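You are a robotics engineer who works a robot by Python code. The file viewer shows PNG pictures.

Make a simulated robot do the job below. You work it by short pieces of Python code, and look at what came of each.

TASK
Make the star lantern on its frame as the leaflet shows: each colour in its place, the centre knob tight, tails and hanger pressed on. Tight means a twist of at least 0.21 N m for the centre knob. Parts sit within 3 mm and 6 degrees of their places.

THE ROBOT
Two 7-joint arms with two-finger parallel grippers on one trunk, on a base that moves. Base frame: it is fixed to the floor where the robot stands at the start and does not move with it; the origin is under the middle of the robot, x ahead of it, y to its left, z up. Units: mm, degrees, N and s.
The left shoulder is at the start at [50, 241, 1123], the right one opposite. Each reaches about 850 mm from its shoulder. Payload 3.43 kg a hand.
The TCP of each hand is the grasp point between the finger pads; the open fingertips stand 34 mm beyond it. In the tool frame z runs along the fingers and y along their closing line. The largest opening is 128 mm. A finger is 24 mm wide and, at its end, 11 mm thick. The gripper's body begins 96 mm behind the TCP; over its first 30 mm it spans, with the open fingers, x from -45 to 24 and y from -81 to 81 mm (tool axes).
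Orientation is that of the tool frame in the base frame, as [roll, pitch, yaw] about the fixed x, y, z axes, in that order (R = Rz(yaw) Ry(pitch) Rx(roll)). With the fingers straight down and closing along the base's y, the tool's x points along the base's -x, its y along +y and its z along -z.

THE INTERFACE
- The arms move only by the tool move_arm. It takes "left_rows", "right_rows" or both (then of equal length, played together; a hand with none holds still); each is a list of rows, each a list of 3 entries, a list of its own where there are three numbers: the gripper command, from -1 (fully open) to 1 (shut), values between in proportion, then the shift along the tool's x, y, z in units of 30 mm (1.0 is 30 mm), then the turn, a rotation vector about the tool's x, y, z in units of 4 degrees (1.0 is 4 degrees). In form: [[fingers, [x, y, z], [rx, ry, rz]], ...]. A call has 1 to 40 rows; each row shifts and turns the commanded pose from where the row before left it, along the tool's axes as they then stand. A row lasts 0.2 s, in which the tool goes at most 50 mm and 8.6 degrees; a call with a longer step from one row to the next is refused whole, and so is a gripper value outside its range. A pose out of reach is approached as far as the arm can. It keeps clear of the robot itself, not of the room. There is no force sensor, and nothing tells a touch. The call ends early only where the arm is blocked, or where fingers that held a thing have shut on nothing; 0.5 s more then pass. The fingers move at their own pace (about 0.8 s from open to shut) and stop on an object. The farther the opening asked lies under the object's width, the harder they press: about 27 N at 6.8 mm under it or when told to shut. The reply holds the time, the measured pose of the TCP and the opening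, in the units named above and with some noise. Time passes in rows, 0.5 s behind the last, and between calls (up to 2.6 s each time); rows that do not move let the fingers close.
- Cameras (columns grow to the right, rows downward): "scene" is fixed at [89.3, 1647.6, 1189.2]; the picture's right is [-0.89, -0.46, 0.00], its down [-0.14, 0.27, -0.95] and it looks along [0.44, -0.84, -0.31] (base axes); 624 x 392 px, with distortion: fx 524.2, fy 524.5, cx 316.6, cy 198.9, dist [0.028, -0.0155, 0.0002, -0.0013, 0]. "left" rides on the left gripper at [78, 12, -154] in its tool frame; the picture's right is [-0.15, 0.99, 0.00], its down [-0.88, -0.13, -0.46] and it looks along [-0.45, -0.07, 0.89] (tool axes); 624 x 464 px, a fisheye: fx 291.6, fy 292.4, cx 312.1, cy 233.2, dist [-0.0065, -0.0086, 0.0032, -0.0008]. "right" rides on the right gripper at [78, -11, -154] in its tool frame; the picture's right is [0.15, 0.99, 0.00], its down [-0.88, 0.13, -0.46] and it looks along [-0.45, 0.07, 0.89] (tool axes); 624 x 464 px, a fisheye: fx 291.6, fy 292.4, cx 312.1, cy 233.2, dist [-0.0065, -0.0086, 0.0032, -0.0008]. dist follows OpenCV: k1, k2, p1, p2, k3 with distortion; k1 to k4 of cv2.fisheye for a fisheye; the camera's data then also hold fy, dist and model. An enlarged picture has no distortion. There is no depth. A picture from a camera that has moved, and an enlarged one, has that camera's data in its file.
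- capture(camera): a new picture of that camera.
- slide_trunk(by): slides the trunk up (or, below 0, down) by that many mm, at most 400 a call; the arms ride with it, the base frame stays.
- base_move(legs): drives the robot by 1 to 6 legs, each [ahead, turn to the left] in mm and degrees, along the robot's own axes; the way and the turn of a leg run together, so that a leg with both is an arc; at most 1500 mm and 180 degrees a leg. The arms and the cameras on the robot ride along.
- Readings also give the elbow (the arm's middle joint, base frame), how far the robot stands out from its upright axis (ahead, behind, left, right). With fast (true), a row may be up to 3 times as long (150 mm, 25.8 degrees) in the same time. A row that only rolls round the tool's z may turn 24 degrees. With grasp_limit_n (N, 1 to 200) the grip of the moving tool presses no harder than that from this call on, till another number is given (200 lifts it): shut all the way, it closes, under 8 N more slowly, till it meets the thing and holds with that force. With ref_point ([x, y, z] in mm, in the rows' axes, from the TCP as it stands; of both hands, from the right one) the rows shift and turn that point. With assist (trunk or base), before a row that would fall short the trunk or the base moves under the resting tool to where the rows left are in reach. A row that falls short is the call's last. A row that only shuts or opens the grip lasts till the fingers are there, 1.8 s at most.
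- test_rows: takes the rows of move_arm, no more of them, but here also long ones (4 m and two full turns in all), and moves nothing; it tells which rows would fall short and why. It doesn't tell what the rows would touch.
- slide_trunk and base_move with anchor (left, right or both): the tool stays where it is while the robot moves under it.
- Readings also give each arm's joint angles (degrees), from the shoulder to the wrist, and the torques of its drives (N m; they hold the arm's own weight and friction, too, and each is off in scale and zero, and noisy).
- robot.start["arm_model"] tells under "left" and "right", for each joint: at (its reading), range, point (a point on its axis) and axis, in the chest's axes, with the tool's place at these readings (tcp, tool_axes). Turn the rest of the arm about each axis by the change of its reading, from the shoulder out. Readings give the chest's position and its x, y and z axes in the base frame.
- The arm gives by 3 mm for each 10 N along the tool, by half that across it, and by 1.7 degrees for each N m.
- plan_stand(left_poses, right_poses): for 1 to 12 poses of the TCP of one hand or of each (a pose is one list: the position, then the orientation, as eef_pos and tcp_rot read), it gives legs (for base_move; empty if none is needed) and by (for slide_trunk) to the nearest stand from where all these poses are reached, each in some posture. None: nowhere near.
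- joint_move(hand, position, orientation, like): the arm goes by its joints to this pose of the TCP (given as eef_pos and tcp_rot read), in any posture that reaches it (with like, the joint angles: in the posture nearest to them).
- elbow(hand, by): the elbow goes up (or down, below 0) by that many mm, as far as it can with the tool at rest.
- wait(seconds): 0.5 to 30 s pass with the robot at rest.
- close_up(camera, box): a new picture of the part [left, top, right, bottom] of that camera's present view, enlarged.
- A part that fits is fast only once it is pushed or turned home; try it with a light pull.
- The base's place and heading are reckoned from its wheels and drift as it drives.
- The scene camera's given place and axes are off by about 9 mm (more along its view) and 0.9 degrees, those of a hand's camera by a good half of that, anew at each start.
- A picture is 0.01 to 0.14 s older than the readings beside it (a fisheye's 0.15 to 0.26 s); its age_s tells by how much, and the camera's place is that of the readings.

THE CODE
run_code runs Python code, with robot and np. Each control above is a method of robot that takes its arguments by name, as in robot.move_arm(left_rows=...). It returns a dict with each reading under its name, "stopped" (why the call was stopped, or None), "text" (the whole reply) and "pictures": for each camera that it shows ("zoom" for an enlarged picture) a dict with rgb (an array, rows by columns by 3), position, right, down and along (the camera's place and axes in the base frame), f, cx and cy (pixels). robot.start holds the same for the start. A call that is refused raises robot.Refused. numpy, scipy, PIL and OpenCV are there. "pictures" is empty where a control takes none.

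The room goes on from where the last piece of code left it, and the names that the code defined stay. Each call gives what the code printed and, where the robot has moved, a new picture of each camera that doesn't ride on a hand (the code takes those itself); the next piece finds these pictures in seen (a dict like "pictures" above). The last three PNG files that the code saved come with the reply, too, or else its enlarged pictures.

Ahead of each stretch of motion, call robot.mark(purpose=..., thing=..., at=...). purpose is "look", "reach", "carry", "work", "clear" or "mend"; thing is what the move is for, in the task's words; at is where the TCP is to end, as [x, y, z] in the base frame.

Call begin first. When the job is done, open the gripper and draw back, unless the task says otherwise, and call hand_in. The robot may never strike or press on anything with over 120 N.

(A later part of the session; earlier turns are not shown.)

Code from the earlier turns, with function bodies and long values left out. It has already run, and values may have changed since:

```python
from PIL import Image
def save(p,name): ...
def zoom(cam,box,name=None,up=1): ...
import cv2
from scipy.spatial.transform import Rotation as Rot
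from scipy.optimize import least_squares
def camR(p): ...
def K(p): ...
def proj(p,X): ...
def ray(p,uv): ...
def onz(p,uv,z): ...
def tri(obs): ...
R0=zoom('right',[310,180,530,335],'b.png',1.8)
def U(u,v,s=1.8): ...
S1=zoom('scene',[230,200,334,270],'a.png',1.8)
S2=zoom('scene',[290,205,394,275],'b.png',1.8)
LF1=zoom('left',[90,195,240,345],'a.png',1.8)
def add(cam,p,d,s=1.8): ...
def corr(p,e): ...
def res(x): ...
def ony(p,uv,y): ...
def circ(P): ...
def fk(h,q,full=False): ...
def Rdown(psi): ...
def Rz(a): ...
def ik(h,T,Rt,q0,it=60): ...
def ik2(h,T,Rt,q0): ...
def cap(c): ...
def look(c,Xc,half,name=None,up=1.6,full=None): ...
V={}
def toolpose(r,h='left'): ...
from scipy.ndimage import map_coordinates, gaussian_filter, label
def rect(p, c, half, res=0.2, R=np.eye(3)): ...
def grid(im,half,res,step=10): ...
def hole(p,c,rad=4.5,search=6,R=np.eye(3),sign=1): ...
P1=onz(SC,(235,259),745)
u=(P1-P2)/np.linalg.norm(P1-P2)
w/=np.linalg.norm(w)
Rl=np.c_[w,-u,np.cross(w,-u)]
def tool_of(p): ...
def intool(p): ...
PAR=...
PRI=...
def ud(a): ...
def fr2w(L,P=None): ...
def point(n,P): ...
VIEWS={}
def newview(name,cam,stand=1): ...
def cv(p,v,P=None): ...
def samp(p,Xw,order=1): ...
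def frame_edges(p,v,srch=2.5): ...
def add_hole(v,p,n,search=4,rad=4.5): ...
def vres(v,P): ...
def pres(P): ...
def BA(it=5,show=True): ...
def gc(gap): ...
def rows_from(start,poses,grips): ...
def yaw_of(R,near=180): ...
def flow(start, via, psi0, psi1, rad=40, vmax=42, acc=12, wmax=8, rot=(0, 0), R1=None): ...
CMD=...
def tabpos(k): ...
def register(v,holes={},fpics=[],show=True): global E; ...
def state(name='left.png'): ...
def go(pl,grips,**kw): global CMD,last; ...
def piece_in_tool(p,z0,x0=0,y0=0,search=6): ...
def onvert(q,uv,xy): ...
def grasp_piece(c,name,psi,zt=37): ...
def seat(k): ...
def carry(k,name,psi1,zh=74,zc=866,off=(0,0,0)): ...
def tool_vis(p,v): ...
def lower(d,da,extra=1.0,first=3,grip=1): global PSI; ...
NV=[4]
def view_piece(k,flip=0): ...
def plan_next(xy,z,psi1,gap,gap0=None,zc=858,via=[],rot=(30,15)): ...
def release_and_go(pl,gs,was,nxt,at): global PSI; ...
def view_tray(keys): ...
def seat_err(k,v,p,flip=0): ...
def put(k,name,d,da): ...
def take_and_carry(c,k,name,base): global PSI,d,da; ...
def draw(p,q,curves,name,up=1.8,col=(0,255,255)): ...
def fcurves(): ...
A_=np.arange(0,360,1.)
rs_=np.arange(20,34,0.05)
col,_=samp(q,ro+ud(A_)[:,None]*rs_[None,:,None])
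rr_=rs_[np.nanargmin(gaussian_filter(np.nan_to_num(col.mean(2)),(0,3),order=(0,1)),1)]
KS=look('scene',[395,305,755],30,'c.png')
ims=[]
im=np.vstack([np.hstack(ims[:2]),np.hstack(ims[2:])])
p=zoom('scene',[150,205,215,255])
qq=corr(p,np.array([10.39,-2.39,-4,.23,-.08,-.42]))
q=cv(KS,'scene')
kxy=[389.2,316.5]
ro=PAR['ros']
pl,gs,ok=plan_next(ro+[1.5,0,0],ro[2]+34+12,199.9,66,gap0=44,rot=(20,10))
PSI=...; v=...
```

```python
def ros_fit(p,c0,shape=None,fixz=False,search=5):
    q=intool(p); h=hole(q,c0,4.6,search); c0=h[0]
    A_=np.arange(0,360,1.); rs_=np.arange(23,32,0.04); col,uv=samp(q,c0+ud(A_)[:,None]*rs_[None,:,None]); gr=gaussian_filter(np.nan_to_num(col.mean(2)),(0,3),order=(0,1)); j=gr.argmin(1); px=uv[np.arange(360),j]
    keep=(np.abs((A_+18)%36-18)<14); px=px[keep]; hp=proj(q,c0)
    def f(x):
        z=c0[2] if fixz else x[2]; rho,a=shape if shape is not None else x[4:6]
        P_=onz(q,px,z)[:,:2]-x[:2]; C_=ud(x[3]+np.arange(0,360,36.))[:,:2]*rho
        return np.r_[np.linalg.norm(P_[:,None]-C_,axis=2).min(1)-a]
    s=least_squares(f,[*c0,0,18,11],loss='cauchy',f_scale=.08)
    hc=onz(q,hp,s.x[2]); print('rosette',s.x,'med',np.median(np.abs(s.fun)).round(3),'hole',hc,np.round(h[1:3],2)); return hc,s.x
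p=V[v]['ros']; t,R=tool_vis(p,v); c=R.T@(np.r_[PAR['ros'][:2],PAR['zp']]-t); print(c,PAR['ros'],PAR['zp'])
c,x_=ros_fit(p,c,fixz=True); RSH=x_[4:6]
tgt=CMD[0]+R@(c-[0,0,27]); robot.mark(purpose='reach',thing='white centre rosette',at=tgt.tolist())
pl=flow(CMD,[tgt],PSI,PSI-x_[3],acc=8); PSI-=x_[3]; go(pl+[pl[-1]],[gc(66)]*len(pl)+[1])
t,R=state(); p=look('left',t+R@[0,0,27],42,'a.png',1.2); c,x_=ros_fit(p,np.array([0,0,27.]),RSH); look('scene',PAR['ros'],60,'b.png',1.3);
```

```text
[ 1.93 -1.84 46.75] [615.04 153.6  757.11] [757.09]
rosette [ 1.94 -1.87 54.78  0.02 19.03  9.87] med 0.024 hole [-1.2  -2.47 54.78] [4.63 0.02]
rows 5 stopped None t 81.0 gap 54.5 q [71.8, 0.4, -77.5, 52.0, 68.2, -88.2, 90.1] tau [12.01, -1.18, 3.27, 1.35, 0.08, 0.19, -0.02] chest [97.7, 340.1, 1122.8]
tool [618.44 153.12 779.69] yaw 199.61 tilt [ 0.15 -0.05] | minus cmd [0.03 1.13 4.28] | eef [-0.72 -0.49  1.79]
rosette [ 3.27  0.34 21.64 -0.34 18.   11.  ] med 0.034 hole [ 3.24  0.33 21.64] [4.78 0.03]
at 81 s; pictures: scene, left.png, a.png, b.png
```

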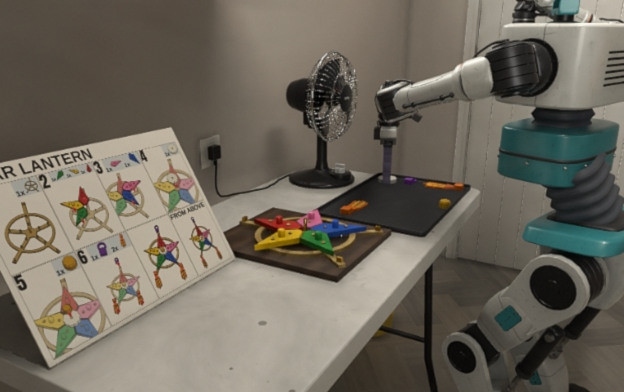

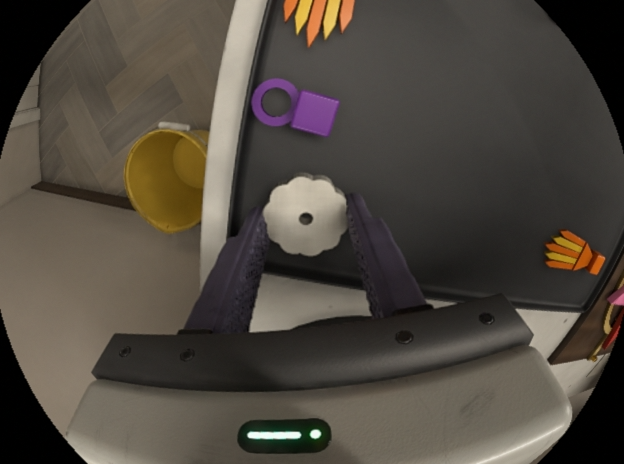

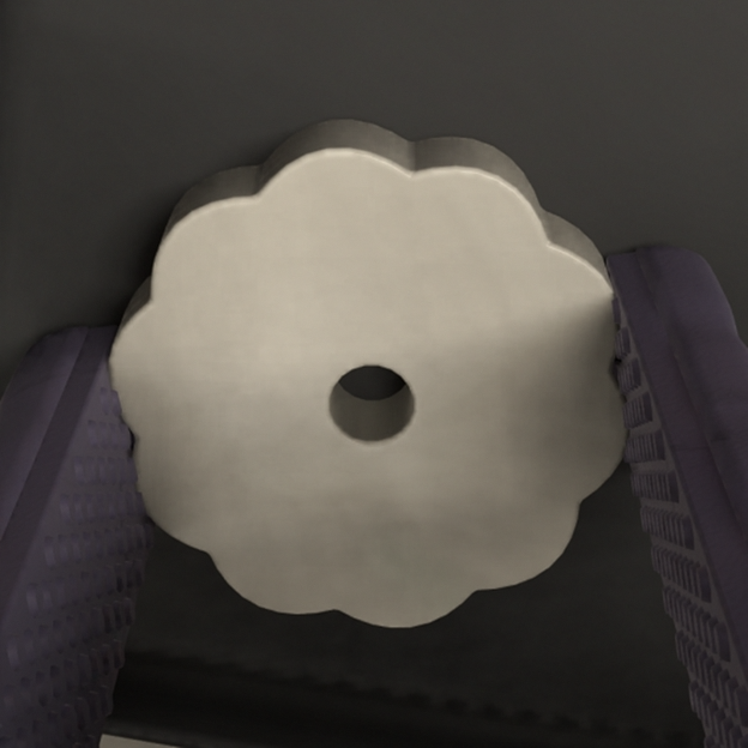

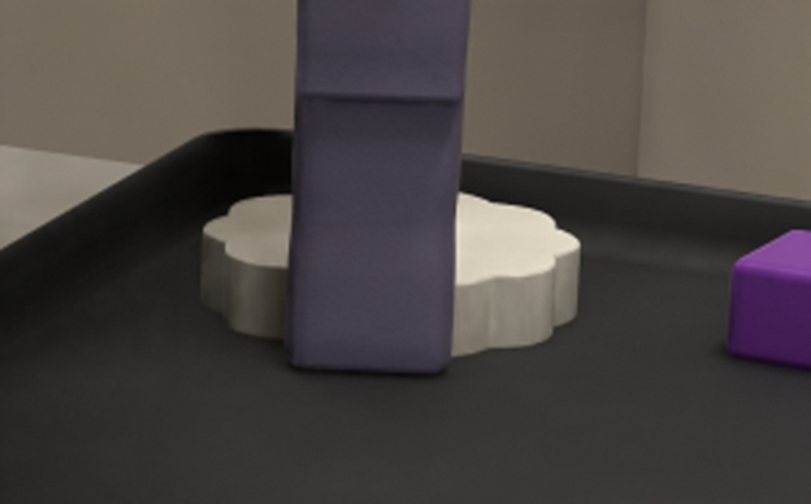

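```python
def carry2(name,tgt,psi1,zc,at,rot=(40,25),via=[],**kw):
    global PSI
    c0=CMD[0]; pl=flow(CMD,[[c0[0],c0[1],zc-8]]+via+[[tgt[0],tgt[1],zc],tgt],PSI,psi1,rad=45,rot=rot)
    t1=robot.test_rows(left_rows=rows_from(CMD,pl,1))['text'];print(len(pl),t1)
    if t1.startswith('every'):
        robot.mark(purpose='carry',thing=name,at=[float(a) for a in at]); go(pl,1,**kw); PSI=psi1; return True
def local_view(extra=[]):
    # pose of this view only, against the frame; the calibration stays as it is
    NV[0]+=1; v='left%d'%NV[0]; t,R=state()
    V[v]={'f1':look('left',np.r_[(t+R@[60,0,0])[:2],764],95),'f2':look('left',fr2w([0,0,0]),150)}
    newview(v,'left'); PRI['N'+v]=(np.zeros(6),[.7,.7,.7,.08,.08,.08])
    for s_ in (3,.8):
        VIEWS[v]['edges']=[frame_edges(V[v][k],v,s_) for k in('f1','f2')]
        def f(x): P=dict(PAR);P['N'+v]=x; r=vres(v,P); return np.r_[np.sign(r)*1.5*np.sqrt(np.log1p((r/1.5)**2)),x/PRI['N'+v][1]]
        PAR['N'+v]=least_squares(f,PAR['N'+v]+1e-3,x_scale=[1,1,1,.2,.2,.2],method='lm',diff_step=None).x
    r0=vres(v,PAR); print(v,len(r0),np.median(np.abs(r0)).round(2),PAR['N'+v]); return v
psi=PAR['frame'][2]+90+36*3+x_[3]; ctr=fr2w([0,0,0])
tgt=ctr-Rdown(psi)@[c[0],c[1],0]+[1,-1.2,37+34+5]
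if carry2('white centre rosette',tgt,psi,866,ctr+[0,0,49]):
    v=local_view(); t,R=tool_vis(V[v]['f1'],v); p=look('left',t+R@[0,0,22],42); c,x_=ros_fit(p,c,RSH)
    print('to bolt top',fr2w([0,0,37])-(t+R@(c+[0,0,12])))
    draw(V[v]['f1'],cv(V[v]['f1'],v),fcurves(),'a.png'); look('scene',ctr+[0,0,30],60,'b.png',1.4)
```

```text
19 every row is in reach
rows 19 stopped None t 85.2 gap 54.5 q [59.0, 94.0, -69.1, 103.0, 89.7, -80.0, 46.5] tau [5.2, 6.49, 6.51, -0.21, 0.02, -0.1, 0.03] chest [97.8, 339.9, 1121.2]
tool [603.15 709.78 840.19] yaw 196.51 tilt [-0.11  0.23] | minus cmd [-1.44  2.28  0.53] | eef [-1.09  1.11  1.23]
left16 196 0.13 [ 0.98  0.56 -0.33 -0.   -0.    0.1 ]
rosette [ 3.15  0.22 22.01 -0.29 18.   11.  ] med 0.305 hole [ 3.18  0.29 22.01] [4.64 0.03]
to bolt top [ 0.24 -2.24 -6.07]
at 85 s; pictures: scene, left.png, a.png, b.png
```

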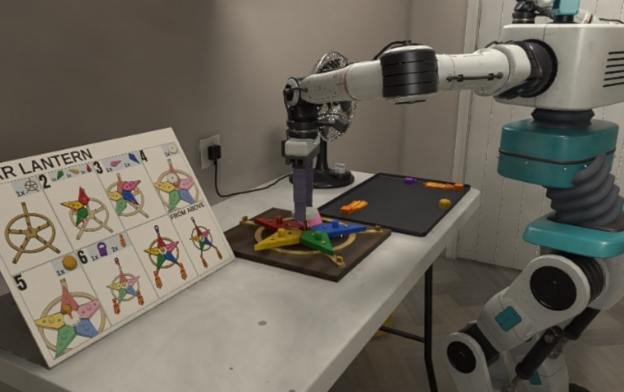

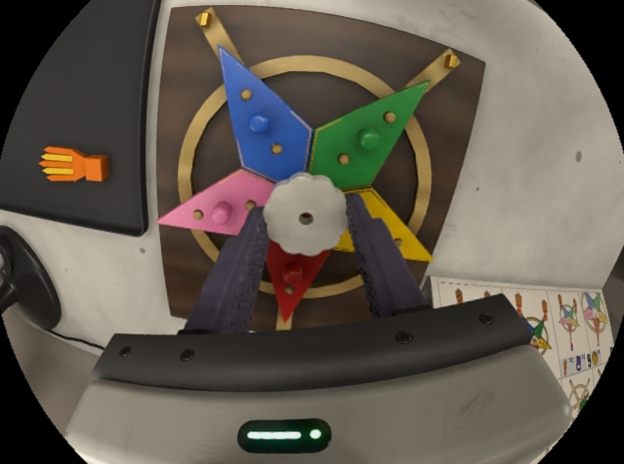

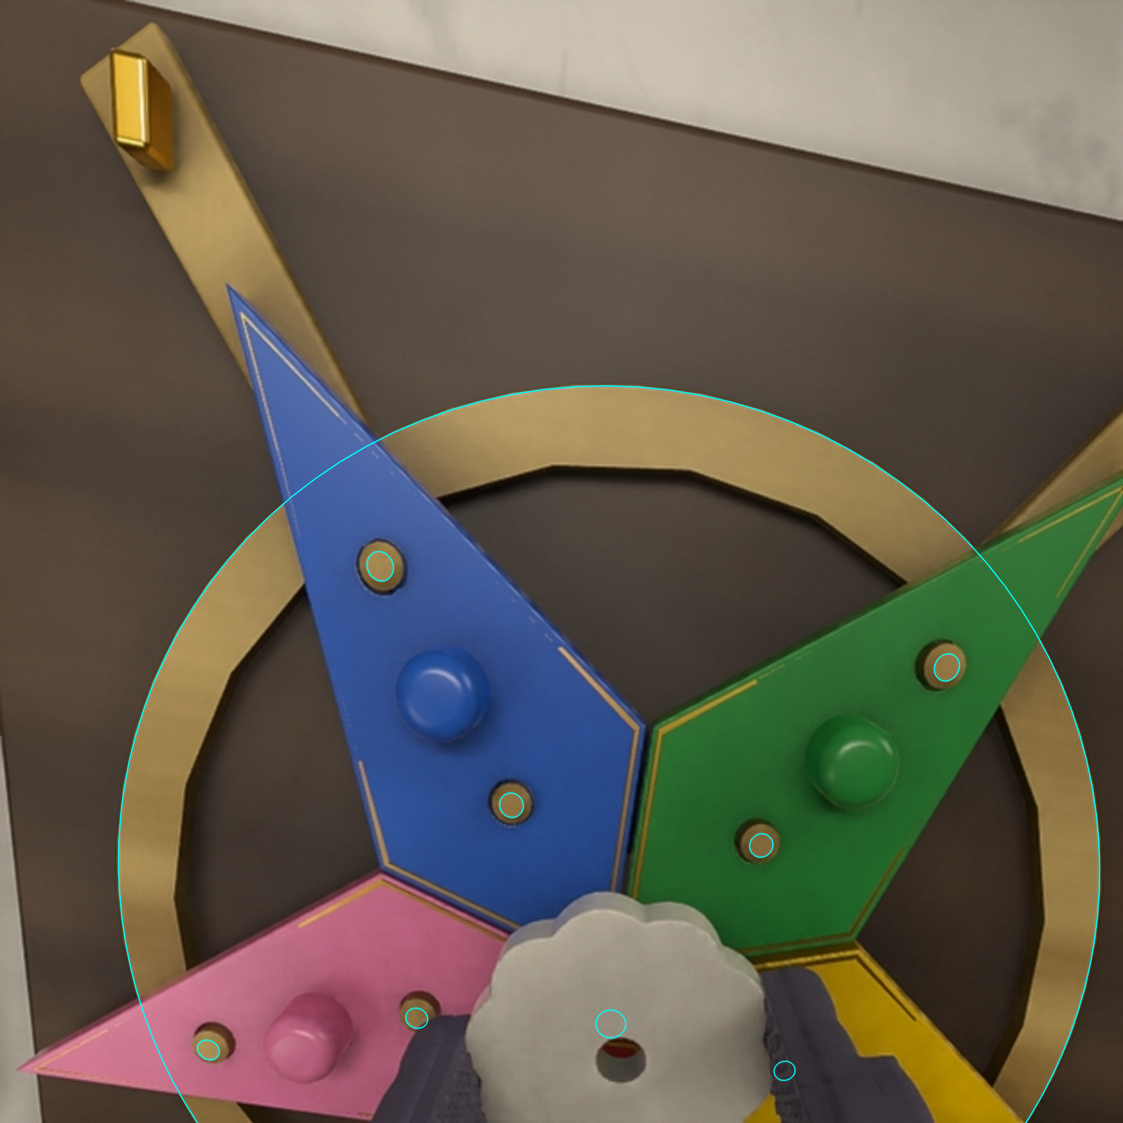

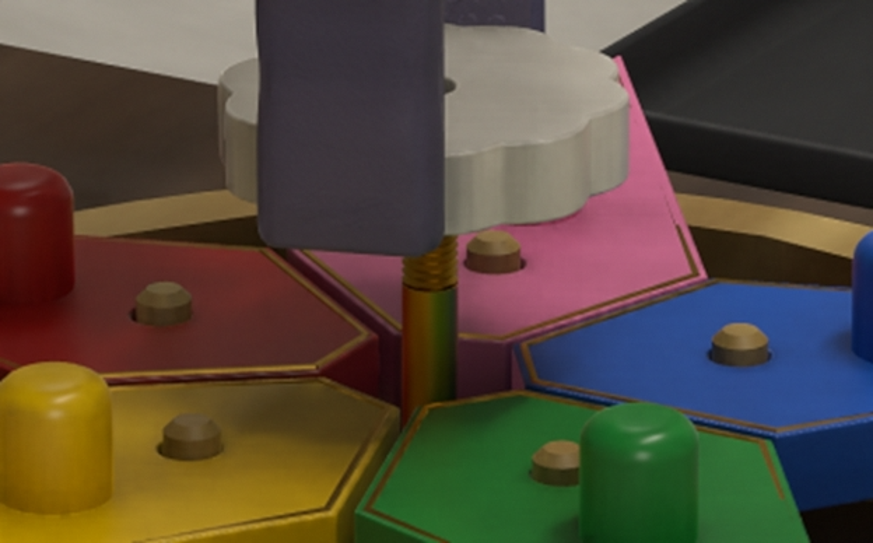

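```python
cR=np.array([3.2,0.3,21.8])
go([(CMD[0]+[0.24,-2.24,-3.5],Rdown(PSI))],1)
v=local_view(); t,R=tool_vis(V[v]['f1'],v); d=fr2w([0,0,37])-(t+R@(cR+[0,0,12])); print(d)
if np.hypot(*d[:2])<1.5:
    c0=CMD[0]; go([(c0+[d[0],d[1],z],Rdown(PSI)) for z in(-1,d[2]-2,d[2]-6)],1)
    v=local_view(); t,R=tool_vis(V[v]['f1'],v); d=fr2w([0,0,37])-(t+R@(cR+[0,0,12])); print(d)
    p=look('left',t+R@[0,0,22],42,'a.png',1.2); ros_fit(p,cR,RSH); look('scene',ctr+[0,0,30],60,'b.png',1.4)
```

```text
rows 1 stopped None t 85.9 gap 54.5 q [58.7, 93.5, -69.3, 103.2, 89.3, -79.6, 47.1] tau [5.08, 6.58, 6.75, -0.5, -0.01, -0.13, 0.03] chest [97.7, 340.0, 1121.2]
tool [604.45 707.72 836.53] yaw 196.56 tilt [-0.15  0.16] | minus cmd [-0.39  2.47  0.37] | eef [-1.13  1.95  0.03]
left17 193 0.14 [ 0.88 -0.46 -0.65  0.04 -0.01  0.11]
[ 0.16  0.13 -2.38]
rows 3 stopped None t 86.7 gap 54.5 q [58.0, 93.0, -69.9, 102.8, 88.7, -78.4, 47.3] tau [5.72, 5.7, 7.02, 0.39, 0.34, 0.29, 0.03] chest [97.7, 340.1, 1121.2]
tool [603.75 706.37 827.97] yaw 196.57 tilt [-0.22  0.35] | minus cmd [-1.24  0.99  0.19] | eef [-0.99  1.01 -0.58]
left18 188 0.16 [ 1.17  1.36 -1.89 -0.06 -0.03  0.11]
[-0.48  0.96  4.09]
rosette [ 3.25  0.29 21.8  -0.34 18.   11.  ] med 0.315 hole [ 3.24  0.36 21.8 ] [4.66 0.02]
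at 87 s; pictures: scene, left.png, a.png, b.png
```

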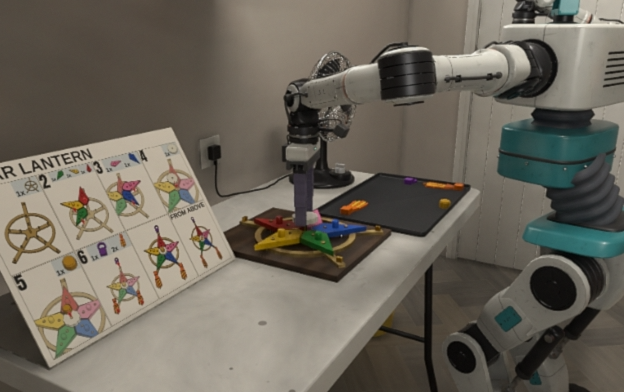

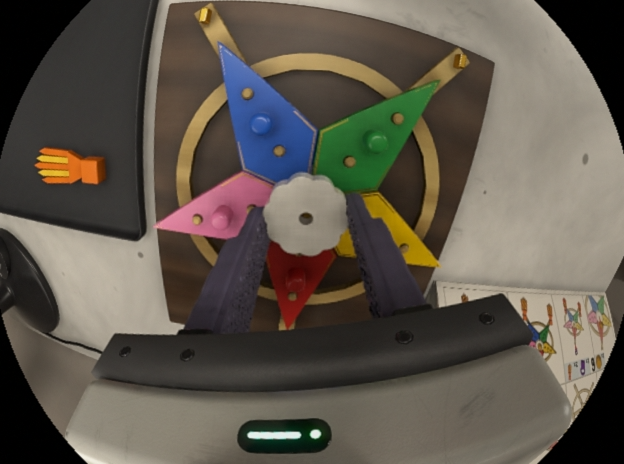

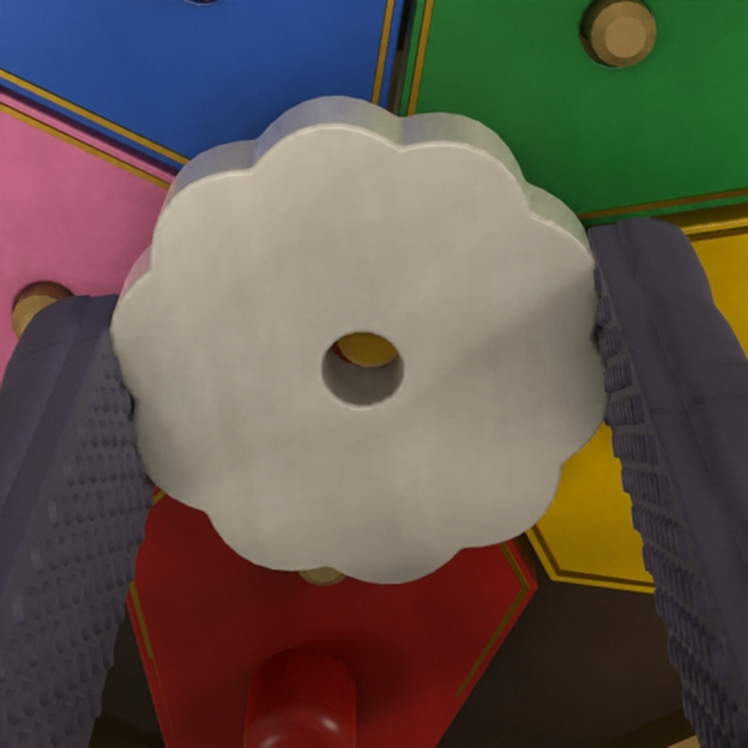

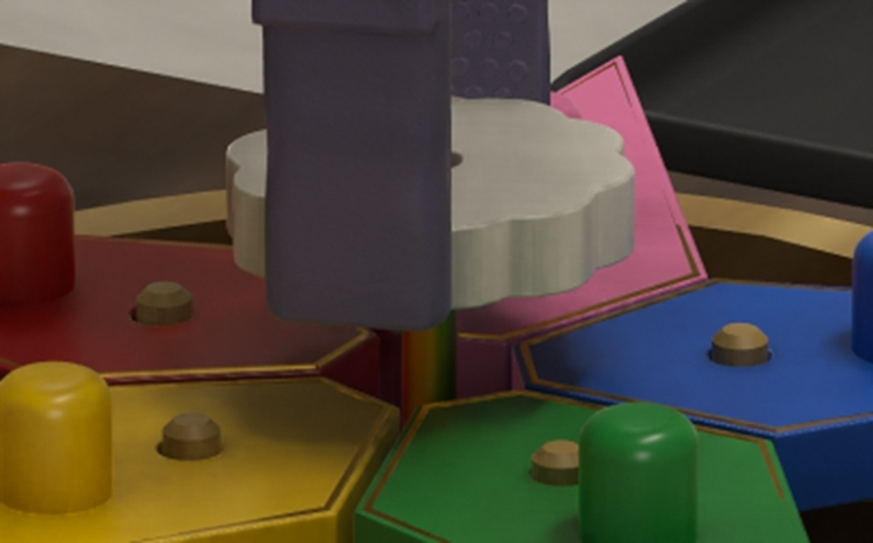

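```python
c0=CMD[0]; go([(c0+[-0.6,1.1,z],Rdown(PSI)) for z in(-5,-11,-16.8)],1)
v=local_view(); t,R=tool_vis(V[v]['f1'],v); d=fr2w([0,0,12])-(t+R@(cR+[0,0,12])); print(d)
p=look('left',t+R@[0,0,22],55,'a.png',1.2); look('scene',ctr+[0,0,30],60,'b.png',1.4)
ims=[]
for v_ in ['left6','left8','left12','right1']:
    ims.append(grid(rect(cv(V[v_]['knob'],v_),[389,316.5,755],30,0.12)[0],30,0.12,5))
im=np.vstack([np.hstack(ims[:2]),np.hstack(ims[2:])]); Image.fromarray((255*(im/255.)**0.6).astype(np.uint8)).save('c.png')
```

```text
rows 3 stopped None t 87.8 gap 54.5 q [56.5, 92.4, -71.2, 102.0, 88.2, -75.6, 47.0] tau [5.91, 7.0, 6.97, -0.36, 0.17, -0.02, -0.05] chest [97.6, 339.8, 1121.1]
tool [603.57 708.68 812.53] yaw 196.42 tilt [-0.15  0.17] | minus cmd [-0.83  2.2   1.55] | eef [ 0.41  0.31 -0.78]
left19 186 0.17 [-0.71 -0.24  1.47  0.06  0.03 -0.07]
[-0.28  0.47 -1.57]
at 88 s; pictures: scene, a.png, b.png, c.png
```

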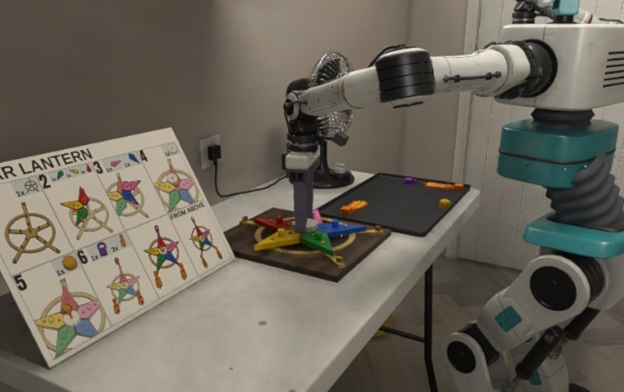

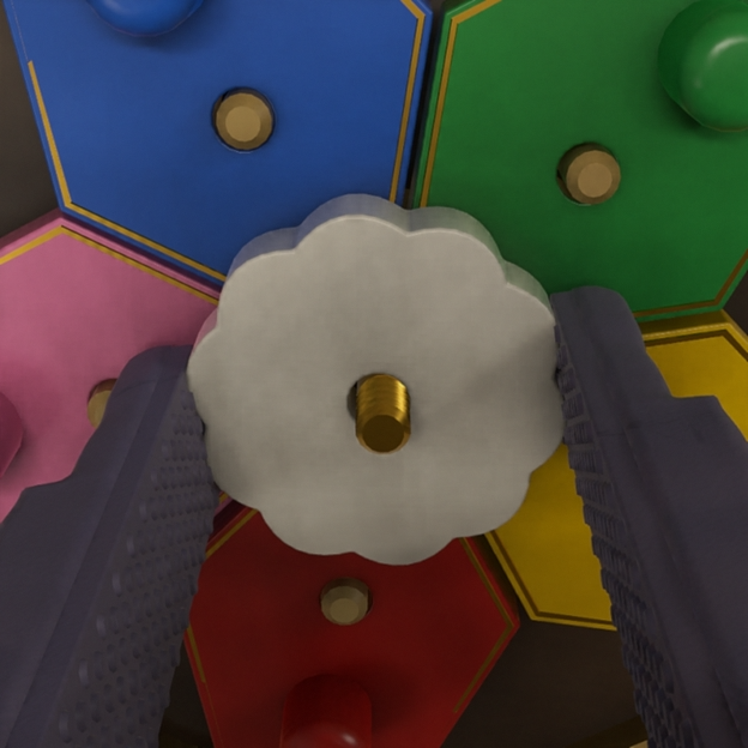

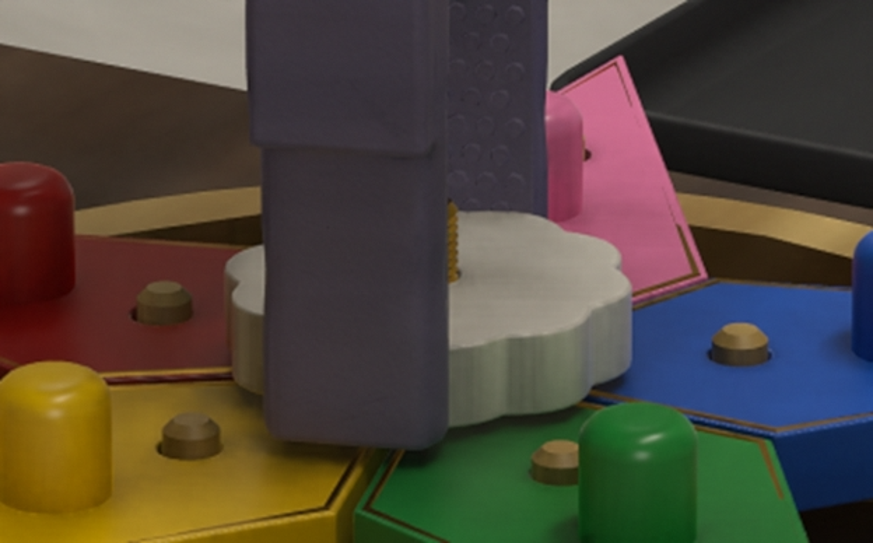

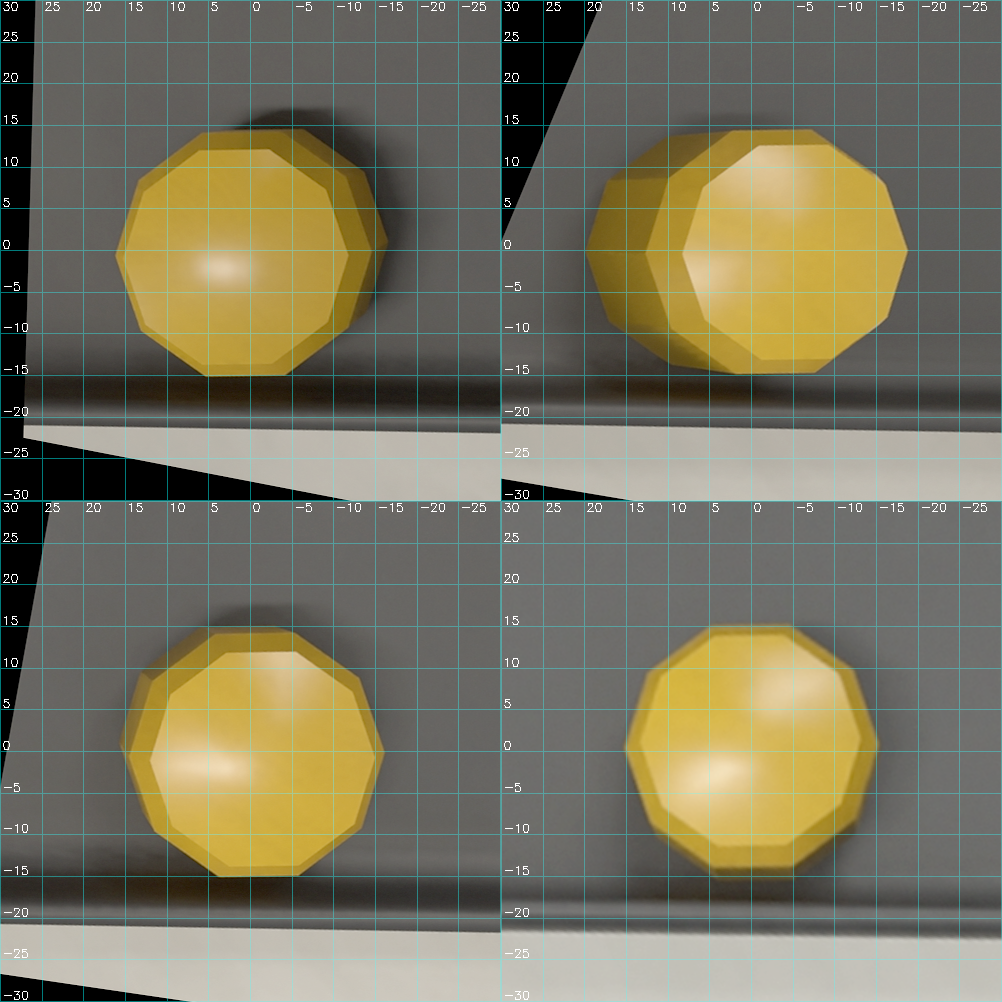

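```python
KN=np.array([389.05,316.45,763.2])
pl,gs,ok=plan_next(KN+[1,-1,0],KN[2]+34+12,180.7,46,gap0=59.5,rot=(30,10)); gs[4]=gs[3]
if ok:
    robot.mark(purpose='clear',thing='white centre rosette',at=CMD[0].tolist()); go(pl[:1],gs[:1])
    t,R=state(); p=look('left',t+R@[0,0,22],55,'a.png',1.2); c,x_=ros_fit(p,cR+[0,0,2],RSH); look('scene',ctr+[0,0,30],60,'b.png',1.4)
```

```text
17 every row is in reach
rows 1 stopped None t 88.5 gap 59.5 q [56.5, 92.4, -71.2, 102.0, 88.2, -75.6, 47.0] tau [5.19, 6.76, 6.27, -0.2, 0.04, -0.11, 0.03] chest [98.0, 339.7, 1121.2]
tool [604.02 708.38 812.75] yaw 196.39 tilt [-0.13  0.15] | minus cmd [-0.37  1.9   1.77] | eef [ 0.81  0.01 -0.58]
rosette [ 3.51 -3.39 25.58 -0.31 18.   11.  ] med 0.091 hole [-1.43 -4.35 25.58] [4.1 0.2]
at 89 s; pictures: scene, left.png, a.png, b.png
```

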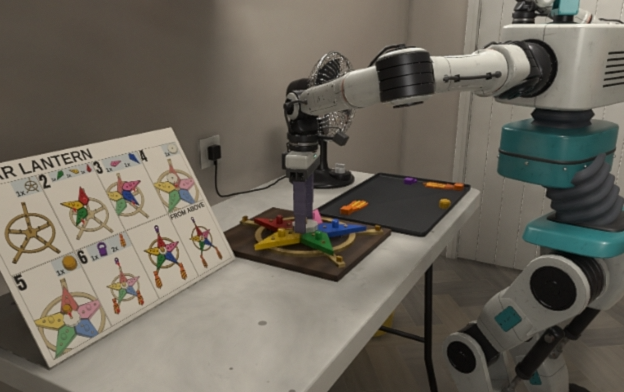

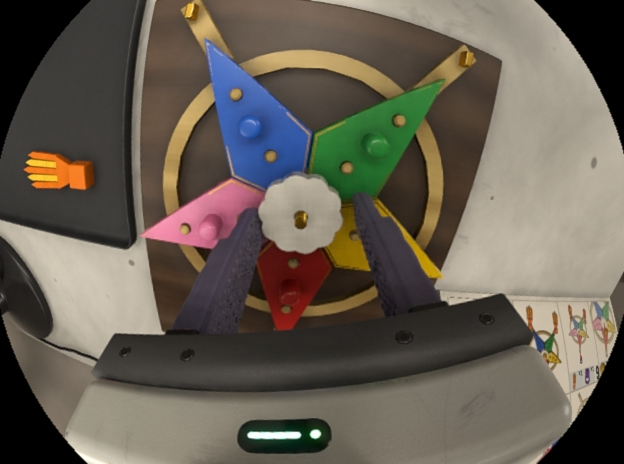

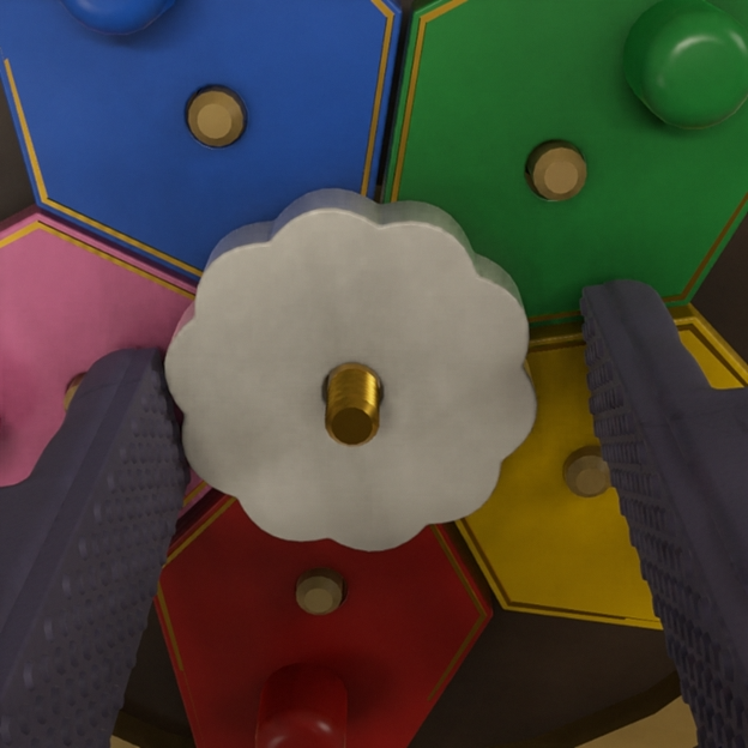

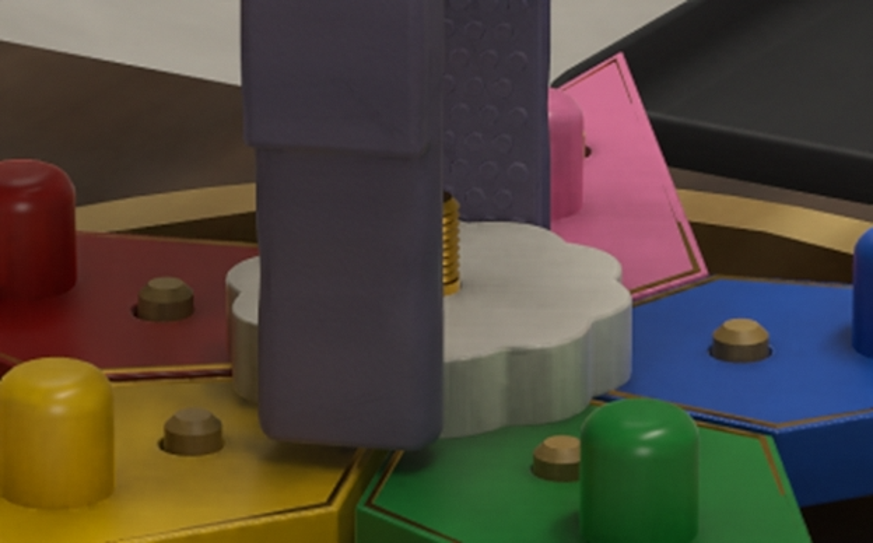

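```python
def cmp_scene(name='a.png'):
    A=zoom('scene',[230,200,334,270]);B_=zoom('scene',[290,205,394,275]); out=[]
    for n_,o in((A,S1),(B_,S2)):
        gn=cv2.cvtColor(n_['rgb'],cv2.COLOR_RGB2GRAY);go_=cv2.cvtColor(o['rgb'],cv2.COLOR_RGB2GRAY); out.append(np.dstack([gn,go_,go_]))
    Image.fromarray(cv2.resize(np.vstack(out),None,fx=1.6,fy=1.6,interpolation=cv2.INTER_CUBIC)).save(name)
cmp_scene()
```

```text
at 89 s; pictures: a.png
```

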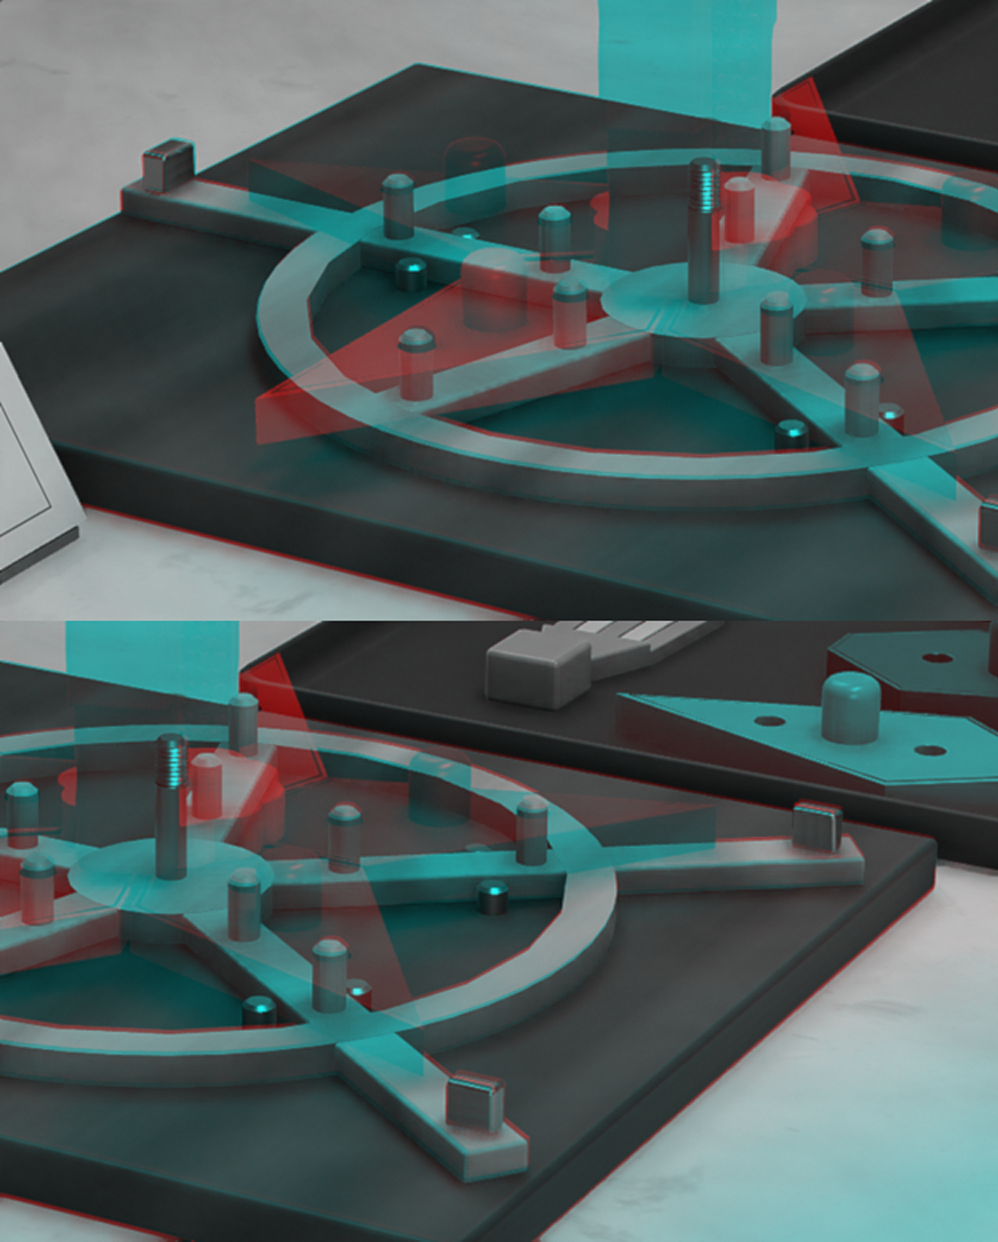

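```python
c0=CMD[0]; ty=CMD[1][:,1]; pre=[(c0-2.3*ty+[0,0,1.5],CMD[1]),(c0-3.3*ty+[0,0,6],CMD[1])]
tg_=KN+[1,-1,0]
pl=pre+flow(pre[-1],[[*pre[-1][0][:2],858],[tg_[0],tg_[1],858],[tg_[0],tg_[1],KN[2]+46]],PSI,180.7,rad=50,rot=(30,10)); gs=[gc(59.5)]*6+[gc(46)]*(len(pl)-6)
t1=robot.test_rows(left_rows=rows_from(CMD,pl,gs))['text'];print(t1)
if t1.startswith('every'):
    robot.mark(purpose='reach',thing='centre knob',at=[KN[0],KN[1],783]); go(pl,gs); PSI=180.7
    t,R=state(); pk=look('left',KN,30,'a.png',1.2); look('scene',ctr+[0,0,30],60,'b.png',1.4)
```

```text
every row is in reach
rows 18 stopped None t 92.5 gap 46.5 q [66.7, 29.6, -85.6, 130.4, 70.1, -97.5, 119.8] tau [8.92, 0.56, 5.26, 2.19, 0.05, 0.01, -0.02] chest [98.0, 340.8, 1123.4]
tool [387.4  318.05 811.2 ] yaw 180.55 tilt [-0.19  0.26] | minus cmd [-2.65  2.6   2.  ] | eef [-2.45  0.55  0.8 ]
at 93 s; pictures: scene, left.png, a.png, b.png
```

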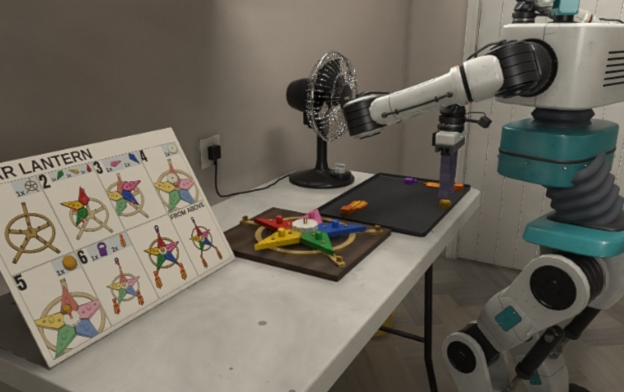

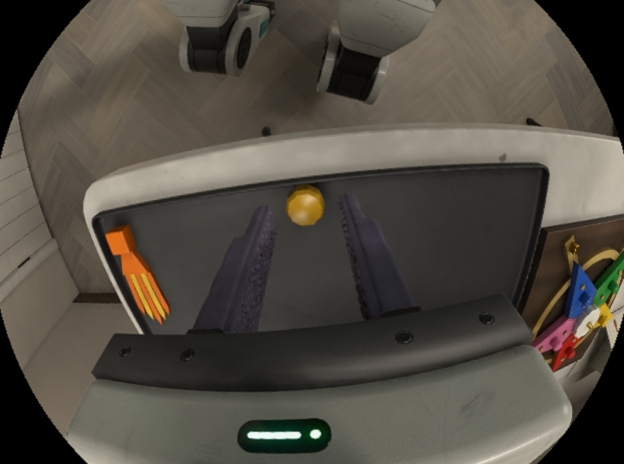

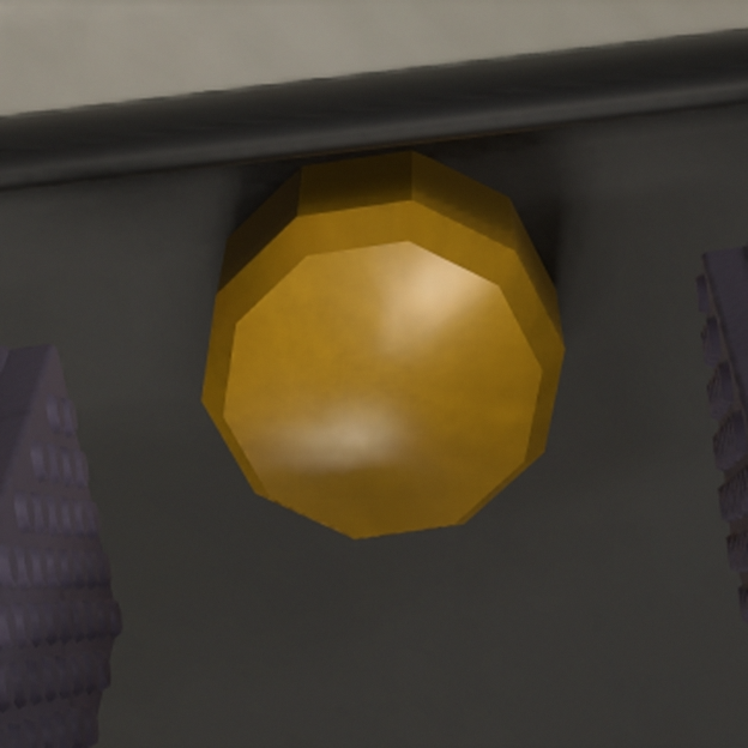

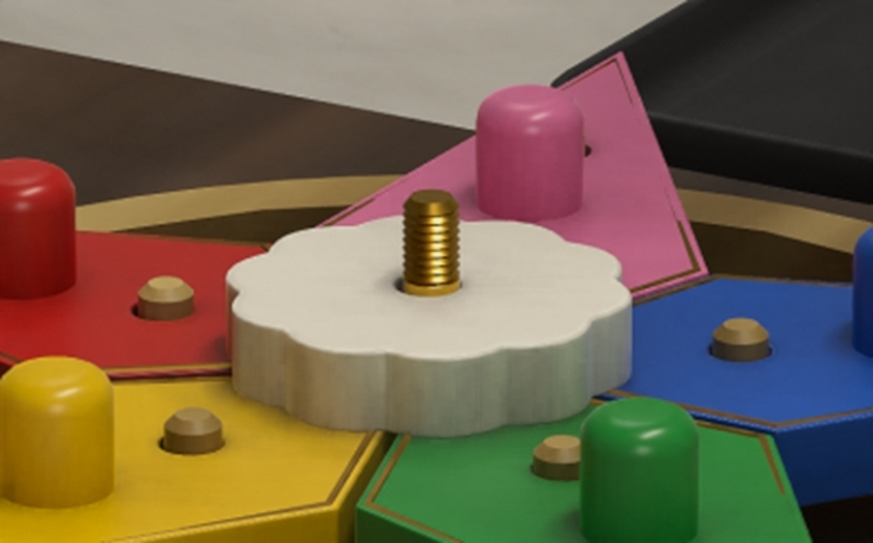

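```python
def wire_fit(q,segf,x0,free,searches=(14,6,3),mask=None,prior=None,step=0.6):
    # segf(x) -> array (n,2,3) of segments
    x=np.array(x0,float); im=np.stack([gaussian_filter(q['rgb'][...,c].astype(float),1.0) for c in range(3)],-1); im=np.sqrt(im+8)
    S=segf(x); ids=[];fs=[]
    for i,(a,b) in enumerate(S):
        n=max(2,int(np.linalg.norm(b-a)/step)); ids+=[i]*n; fs+=list(np.linspace(.12,.88,n))
    ids=np.array(ids);fs=np.array(fs)[:,None]
    def pts(x,o=0): S=segf(x); return S[ids,0]*(1-fs-o)+S[ids,1]*(fs+o)
    for sr in searches:
        uv=proj(q,pts(x)); tg=proj(q,pts(x,.01))-uv; tg/=np.linalg.norm(tg,axis=1)[:,None]; nn=np.c_[tg[:,1],-tg[:,0]]; t=np.arange(-sr,sr+.01,.1)
        P_=uv[:,None]+nn[:,None]*t[None,:,None]; col=0
        for o in(-2,0,2): Q=P_+tg[:,None]*o; col=col+np.stack([map_coordinates(im[...,c],[Q[...,1],Q[...,0]],order=1,mode='nearest') for c in range(3)],-1)/3
        g=np.linalg.norm(gaussian_filter(col,(0,6,0),order=(0,1,0),mode='nearest'),axis=2); j=g.argmax(1); px=P_[np.arange(len(j)),j]; ok=(g.max(1)>0.008)&(j>3)&(j<len(t)-4)
        if mask is not None: ok&=mask(pts(x))
        def f(y):
            z=x.copy();z[free]=y; r=((proj(q,pts(z))-px)*nn).sum(1)[ok]
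            return r if prior is None else np.r_[r,prior(z)]
        s=least_squares(f,x[free],loss='cauchy',f_scale=max(.5,sr/6)); x[free]=s.x
    return x,int(ok.sum()),round(float(np.median(np.abs(s.fun))),2)
def knob_segs(x,vis=None):
    # tool frame, z down; x: centre of top, yaw, r_top, r, chamfer, height, tilts
    a=x[3]+18+np.arange(11)*36.; Rt=Rot.from_rotvec(np.radians([x[8],x[9],0])).as_matrix()
    T=ud(a)*x[4]; M=ud(a)*x[5]+[0,0,x[6]]; Bo=ud(a)*x[5]+[0,0,x[7]]
    S=[[T[i],T[i+1]] for i in range(10)]+[[M[i],M[i+1]] for i in(0,1,2,6,7,8,9)]+[[Bo[i],Bo[i+1]] for i in(0,8,9)]
    return np.array(S)@Rt.T+x[:3]
q=intool(pk); t,R=tool_of(pk); c=R.T@(KN-t); print(c, CMD[0][2]-KN[2])
c=onz(q,U(383,391,1.2),47.0)
x,n_,m_=wire_fit(q,knob_segs,[*c,0,12.9,15,4.5,18,0,0],[0,1,3,4,5,6,7],searches=(6,3,2)); print(x,n_,m_)
draw(pk,q,knob_segs(x),'a.png',1.5)
for v_ in ['left6','left8','left12']:
    q_=cv(V[v_]['knob'],v_); print(wire_fit(q_,lambda x:knob_segs(x)[:10],[*KN,.7,12.9,15,4.5,18,0,0],[0,1,3,4],searches=(5,3,2)))
```

```text
[-1.79 -1.84 47.98] 46.0
[-0.83 -1.42 47.   -0.26 13.03 15.07  4.1  17.49  0.    0.  ] 280 0.21
(array([388.97, 316.43, 763.2 ,   0.83,  13.05,  15.  ,   4.5 ,  18.  ,   0.  ,   0.  ]), 130, 0.01)
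(array([388.93, 316.39, 763.2 ,   0.77,  13.06,  15.  ,   4.5 ,  18.  ,   0.  ,   0.  ]), 130, 0.15)
(array([389.16, 316.43, 763.2 ,   0.81,  13.02,  15.  ,   4.5 ,  18.  ,   0.  ,   0.  ]), 130, 0.09)
at 93 s; pictures: a.png
```

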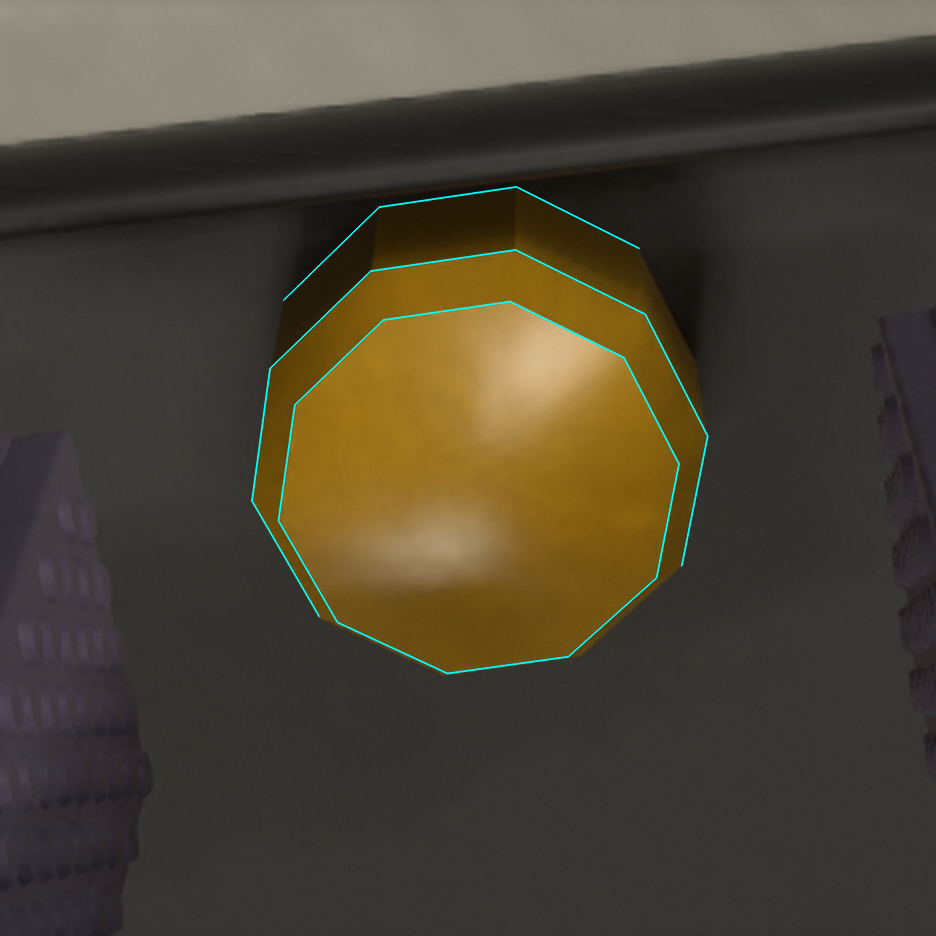

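```python
T2V=look('left',[425,140,750],65)
tgt=CMD[0]+R@np.array([-0.3,-0.8,46.6-19.8]); pl=flow(CMD,[tgt],PSI,PSI,acc=8); go(pl+[pl[-1]],[gc(46)]*len(pl)+[1])
def knob_in_hand(c0,yaw=0,name='a.png',searches=(20,10,4,2)):
    t,R=tool_of(cap('left')); pk=look('left',t+R@[0,0,22],30); q=intool(pk)
    x,n_,m_=wire_fit(q,lambda x:knob_segs(x)[[0,1,2,3,4,5,6,7,8,9,10,15,16]],[*c0,yaw,13.02,15.05,4.1,18,0,0],[0,1,2,3],searches=searches); print('knob',x[:4],n_,m_)
    draw(pk,q,knob_segs(x),name,1.3); return x[:4]
t,R=state(); xk=knob_in_hand([0,0,20])
```

```text
rows 5 stopped None t 94.4 gap 28.2 q [63.9, 30.1, -88.3, 128.4, 65.4, -94.9, 118.0] tau [8.97, 0.25, 5.2, 2.22, 0.12, -0.09, -0.01] chest [98.1, 340.8, 1123.4]
tool [389.53 316.35 782.66] yaw 180.63 tilt [-0.14  0.22] | minus cmd [-0.74  1.58  0.27] | eef [-1.17  1.72 -1.4 ]
knob [ 0.45  0.42 18.69 -0.25] 175 0.1
at 94 s; pictures: scene, left.png, a.png
```

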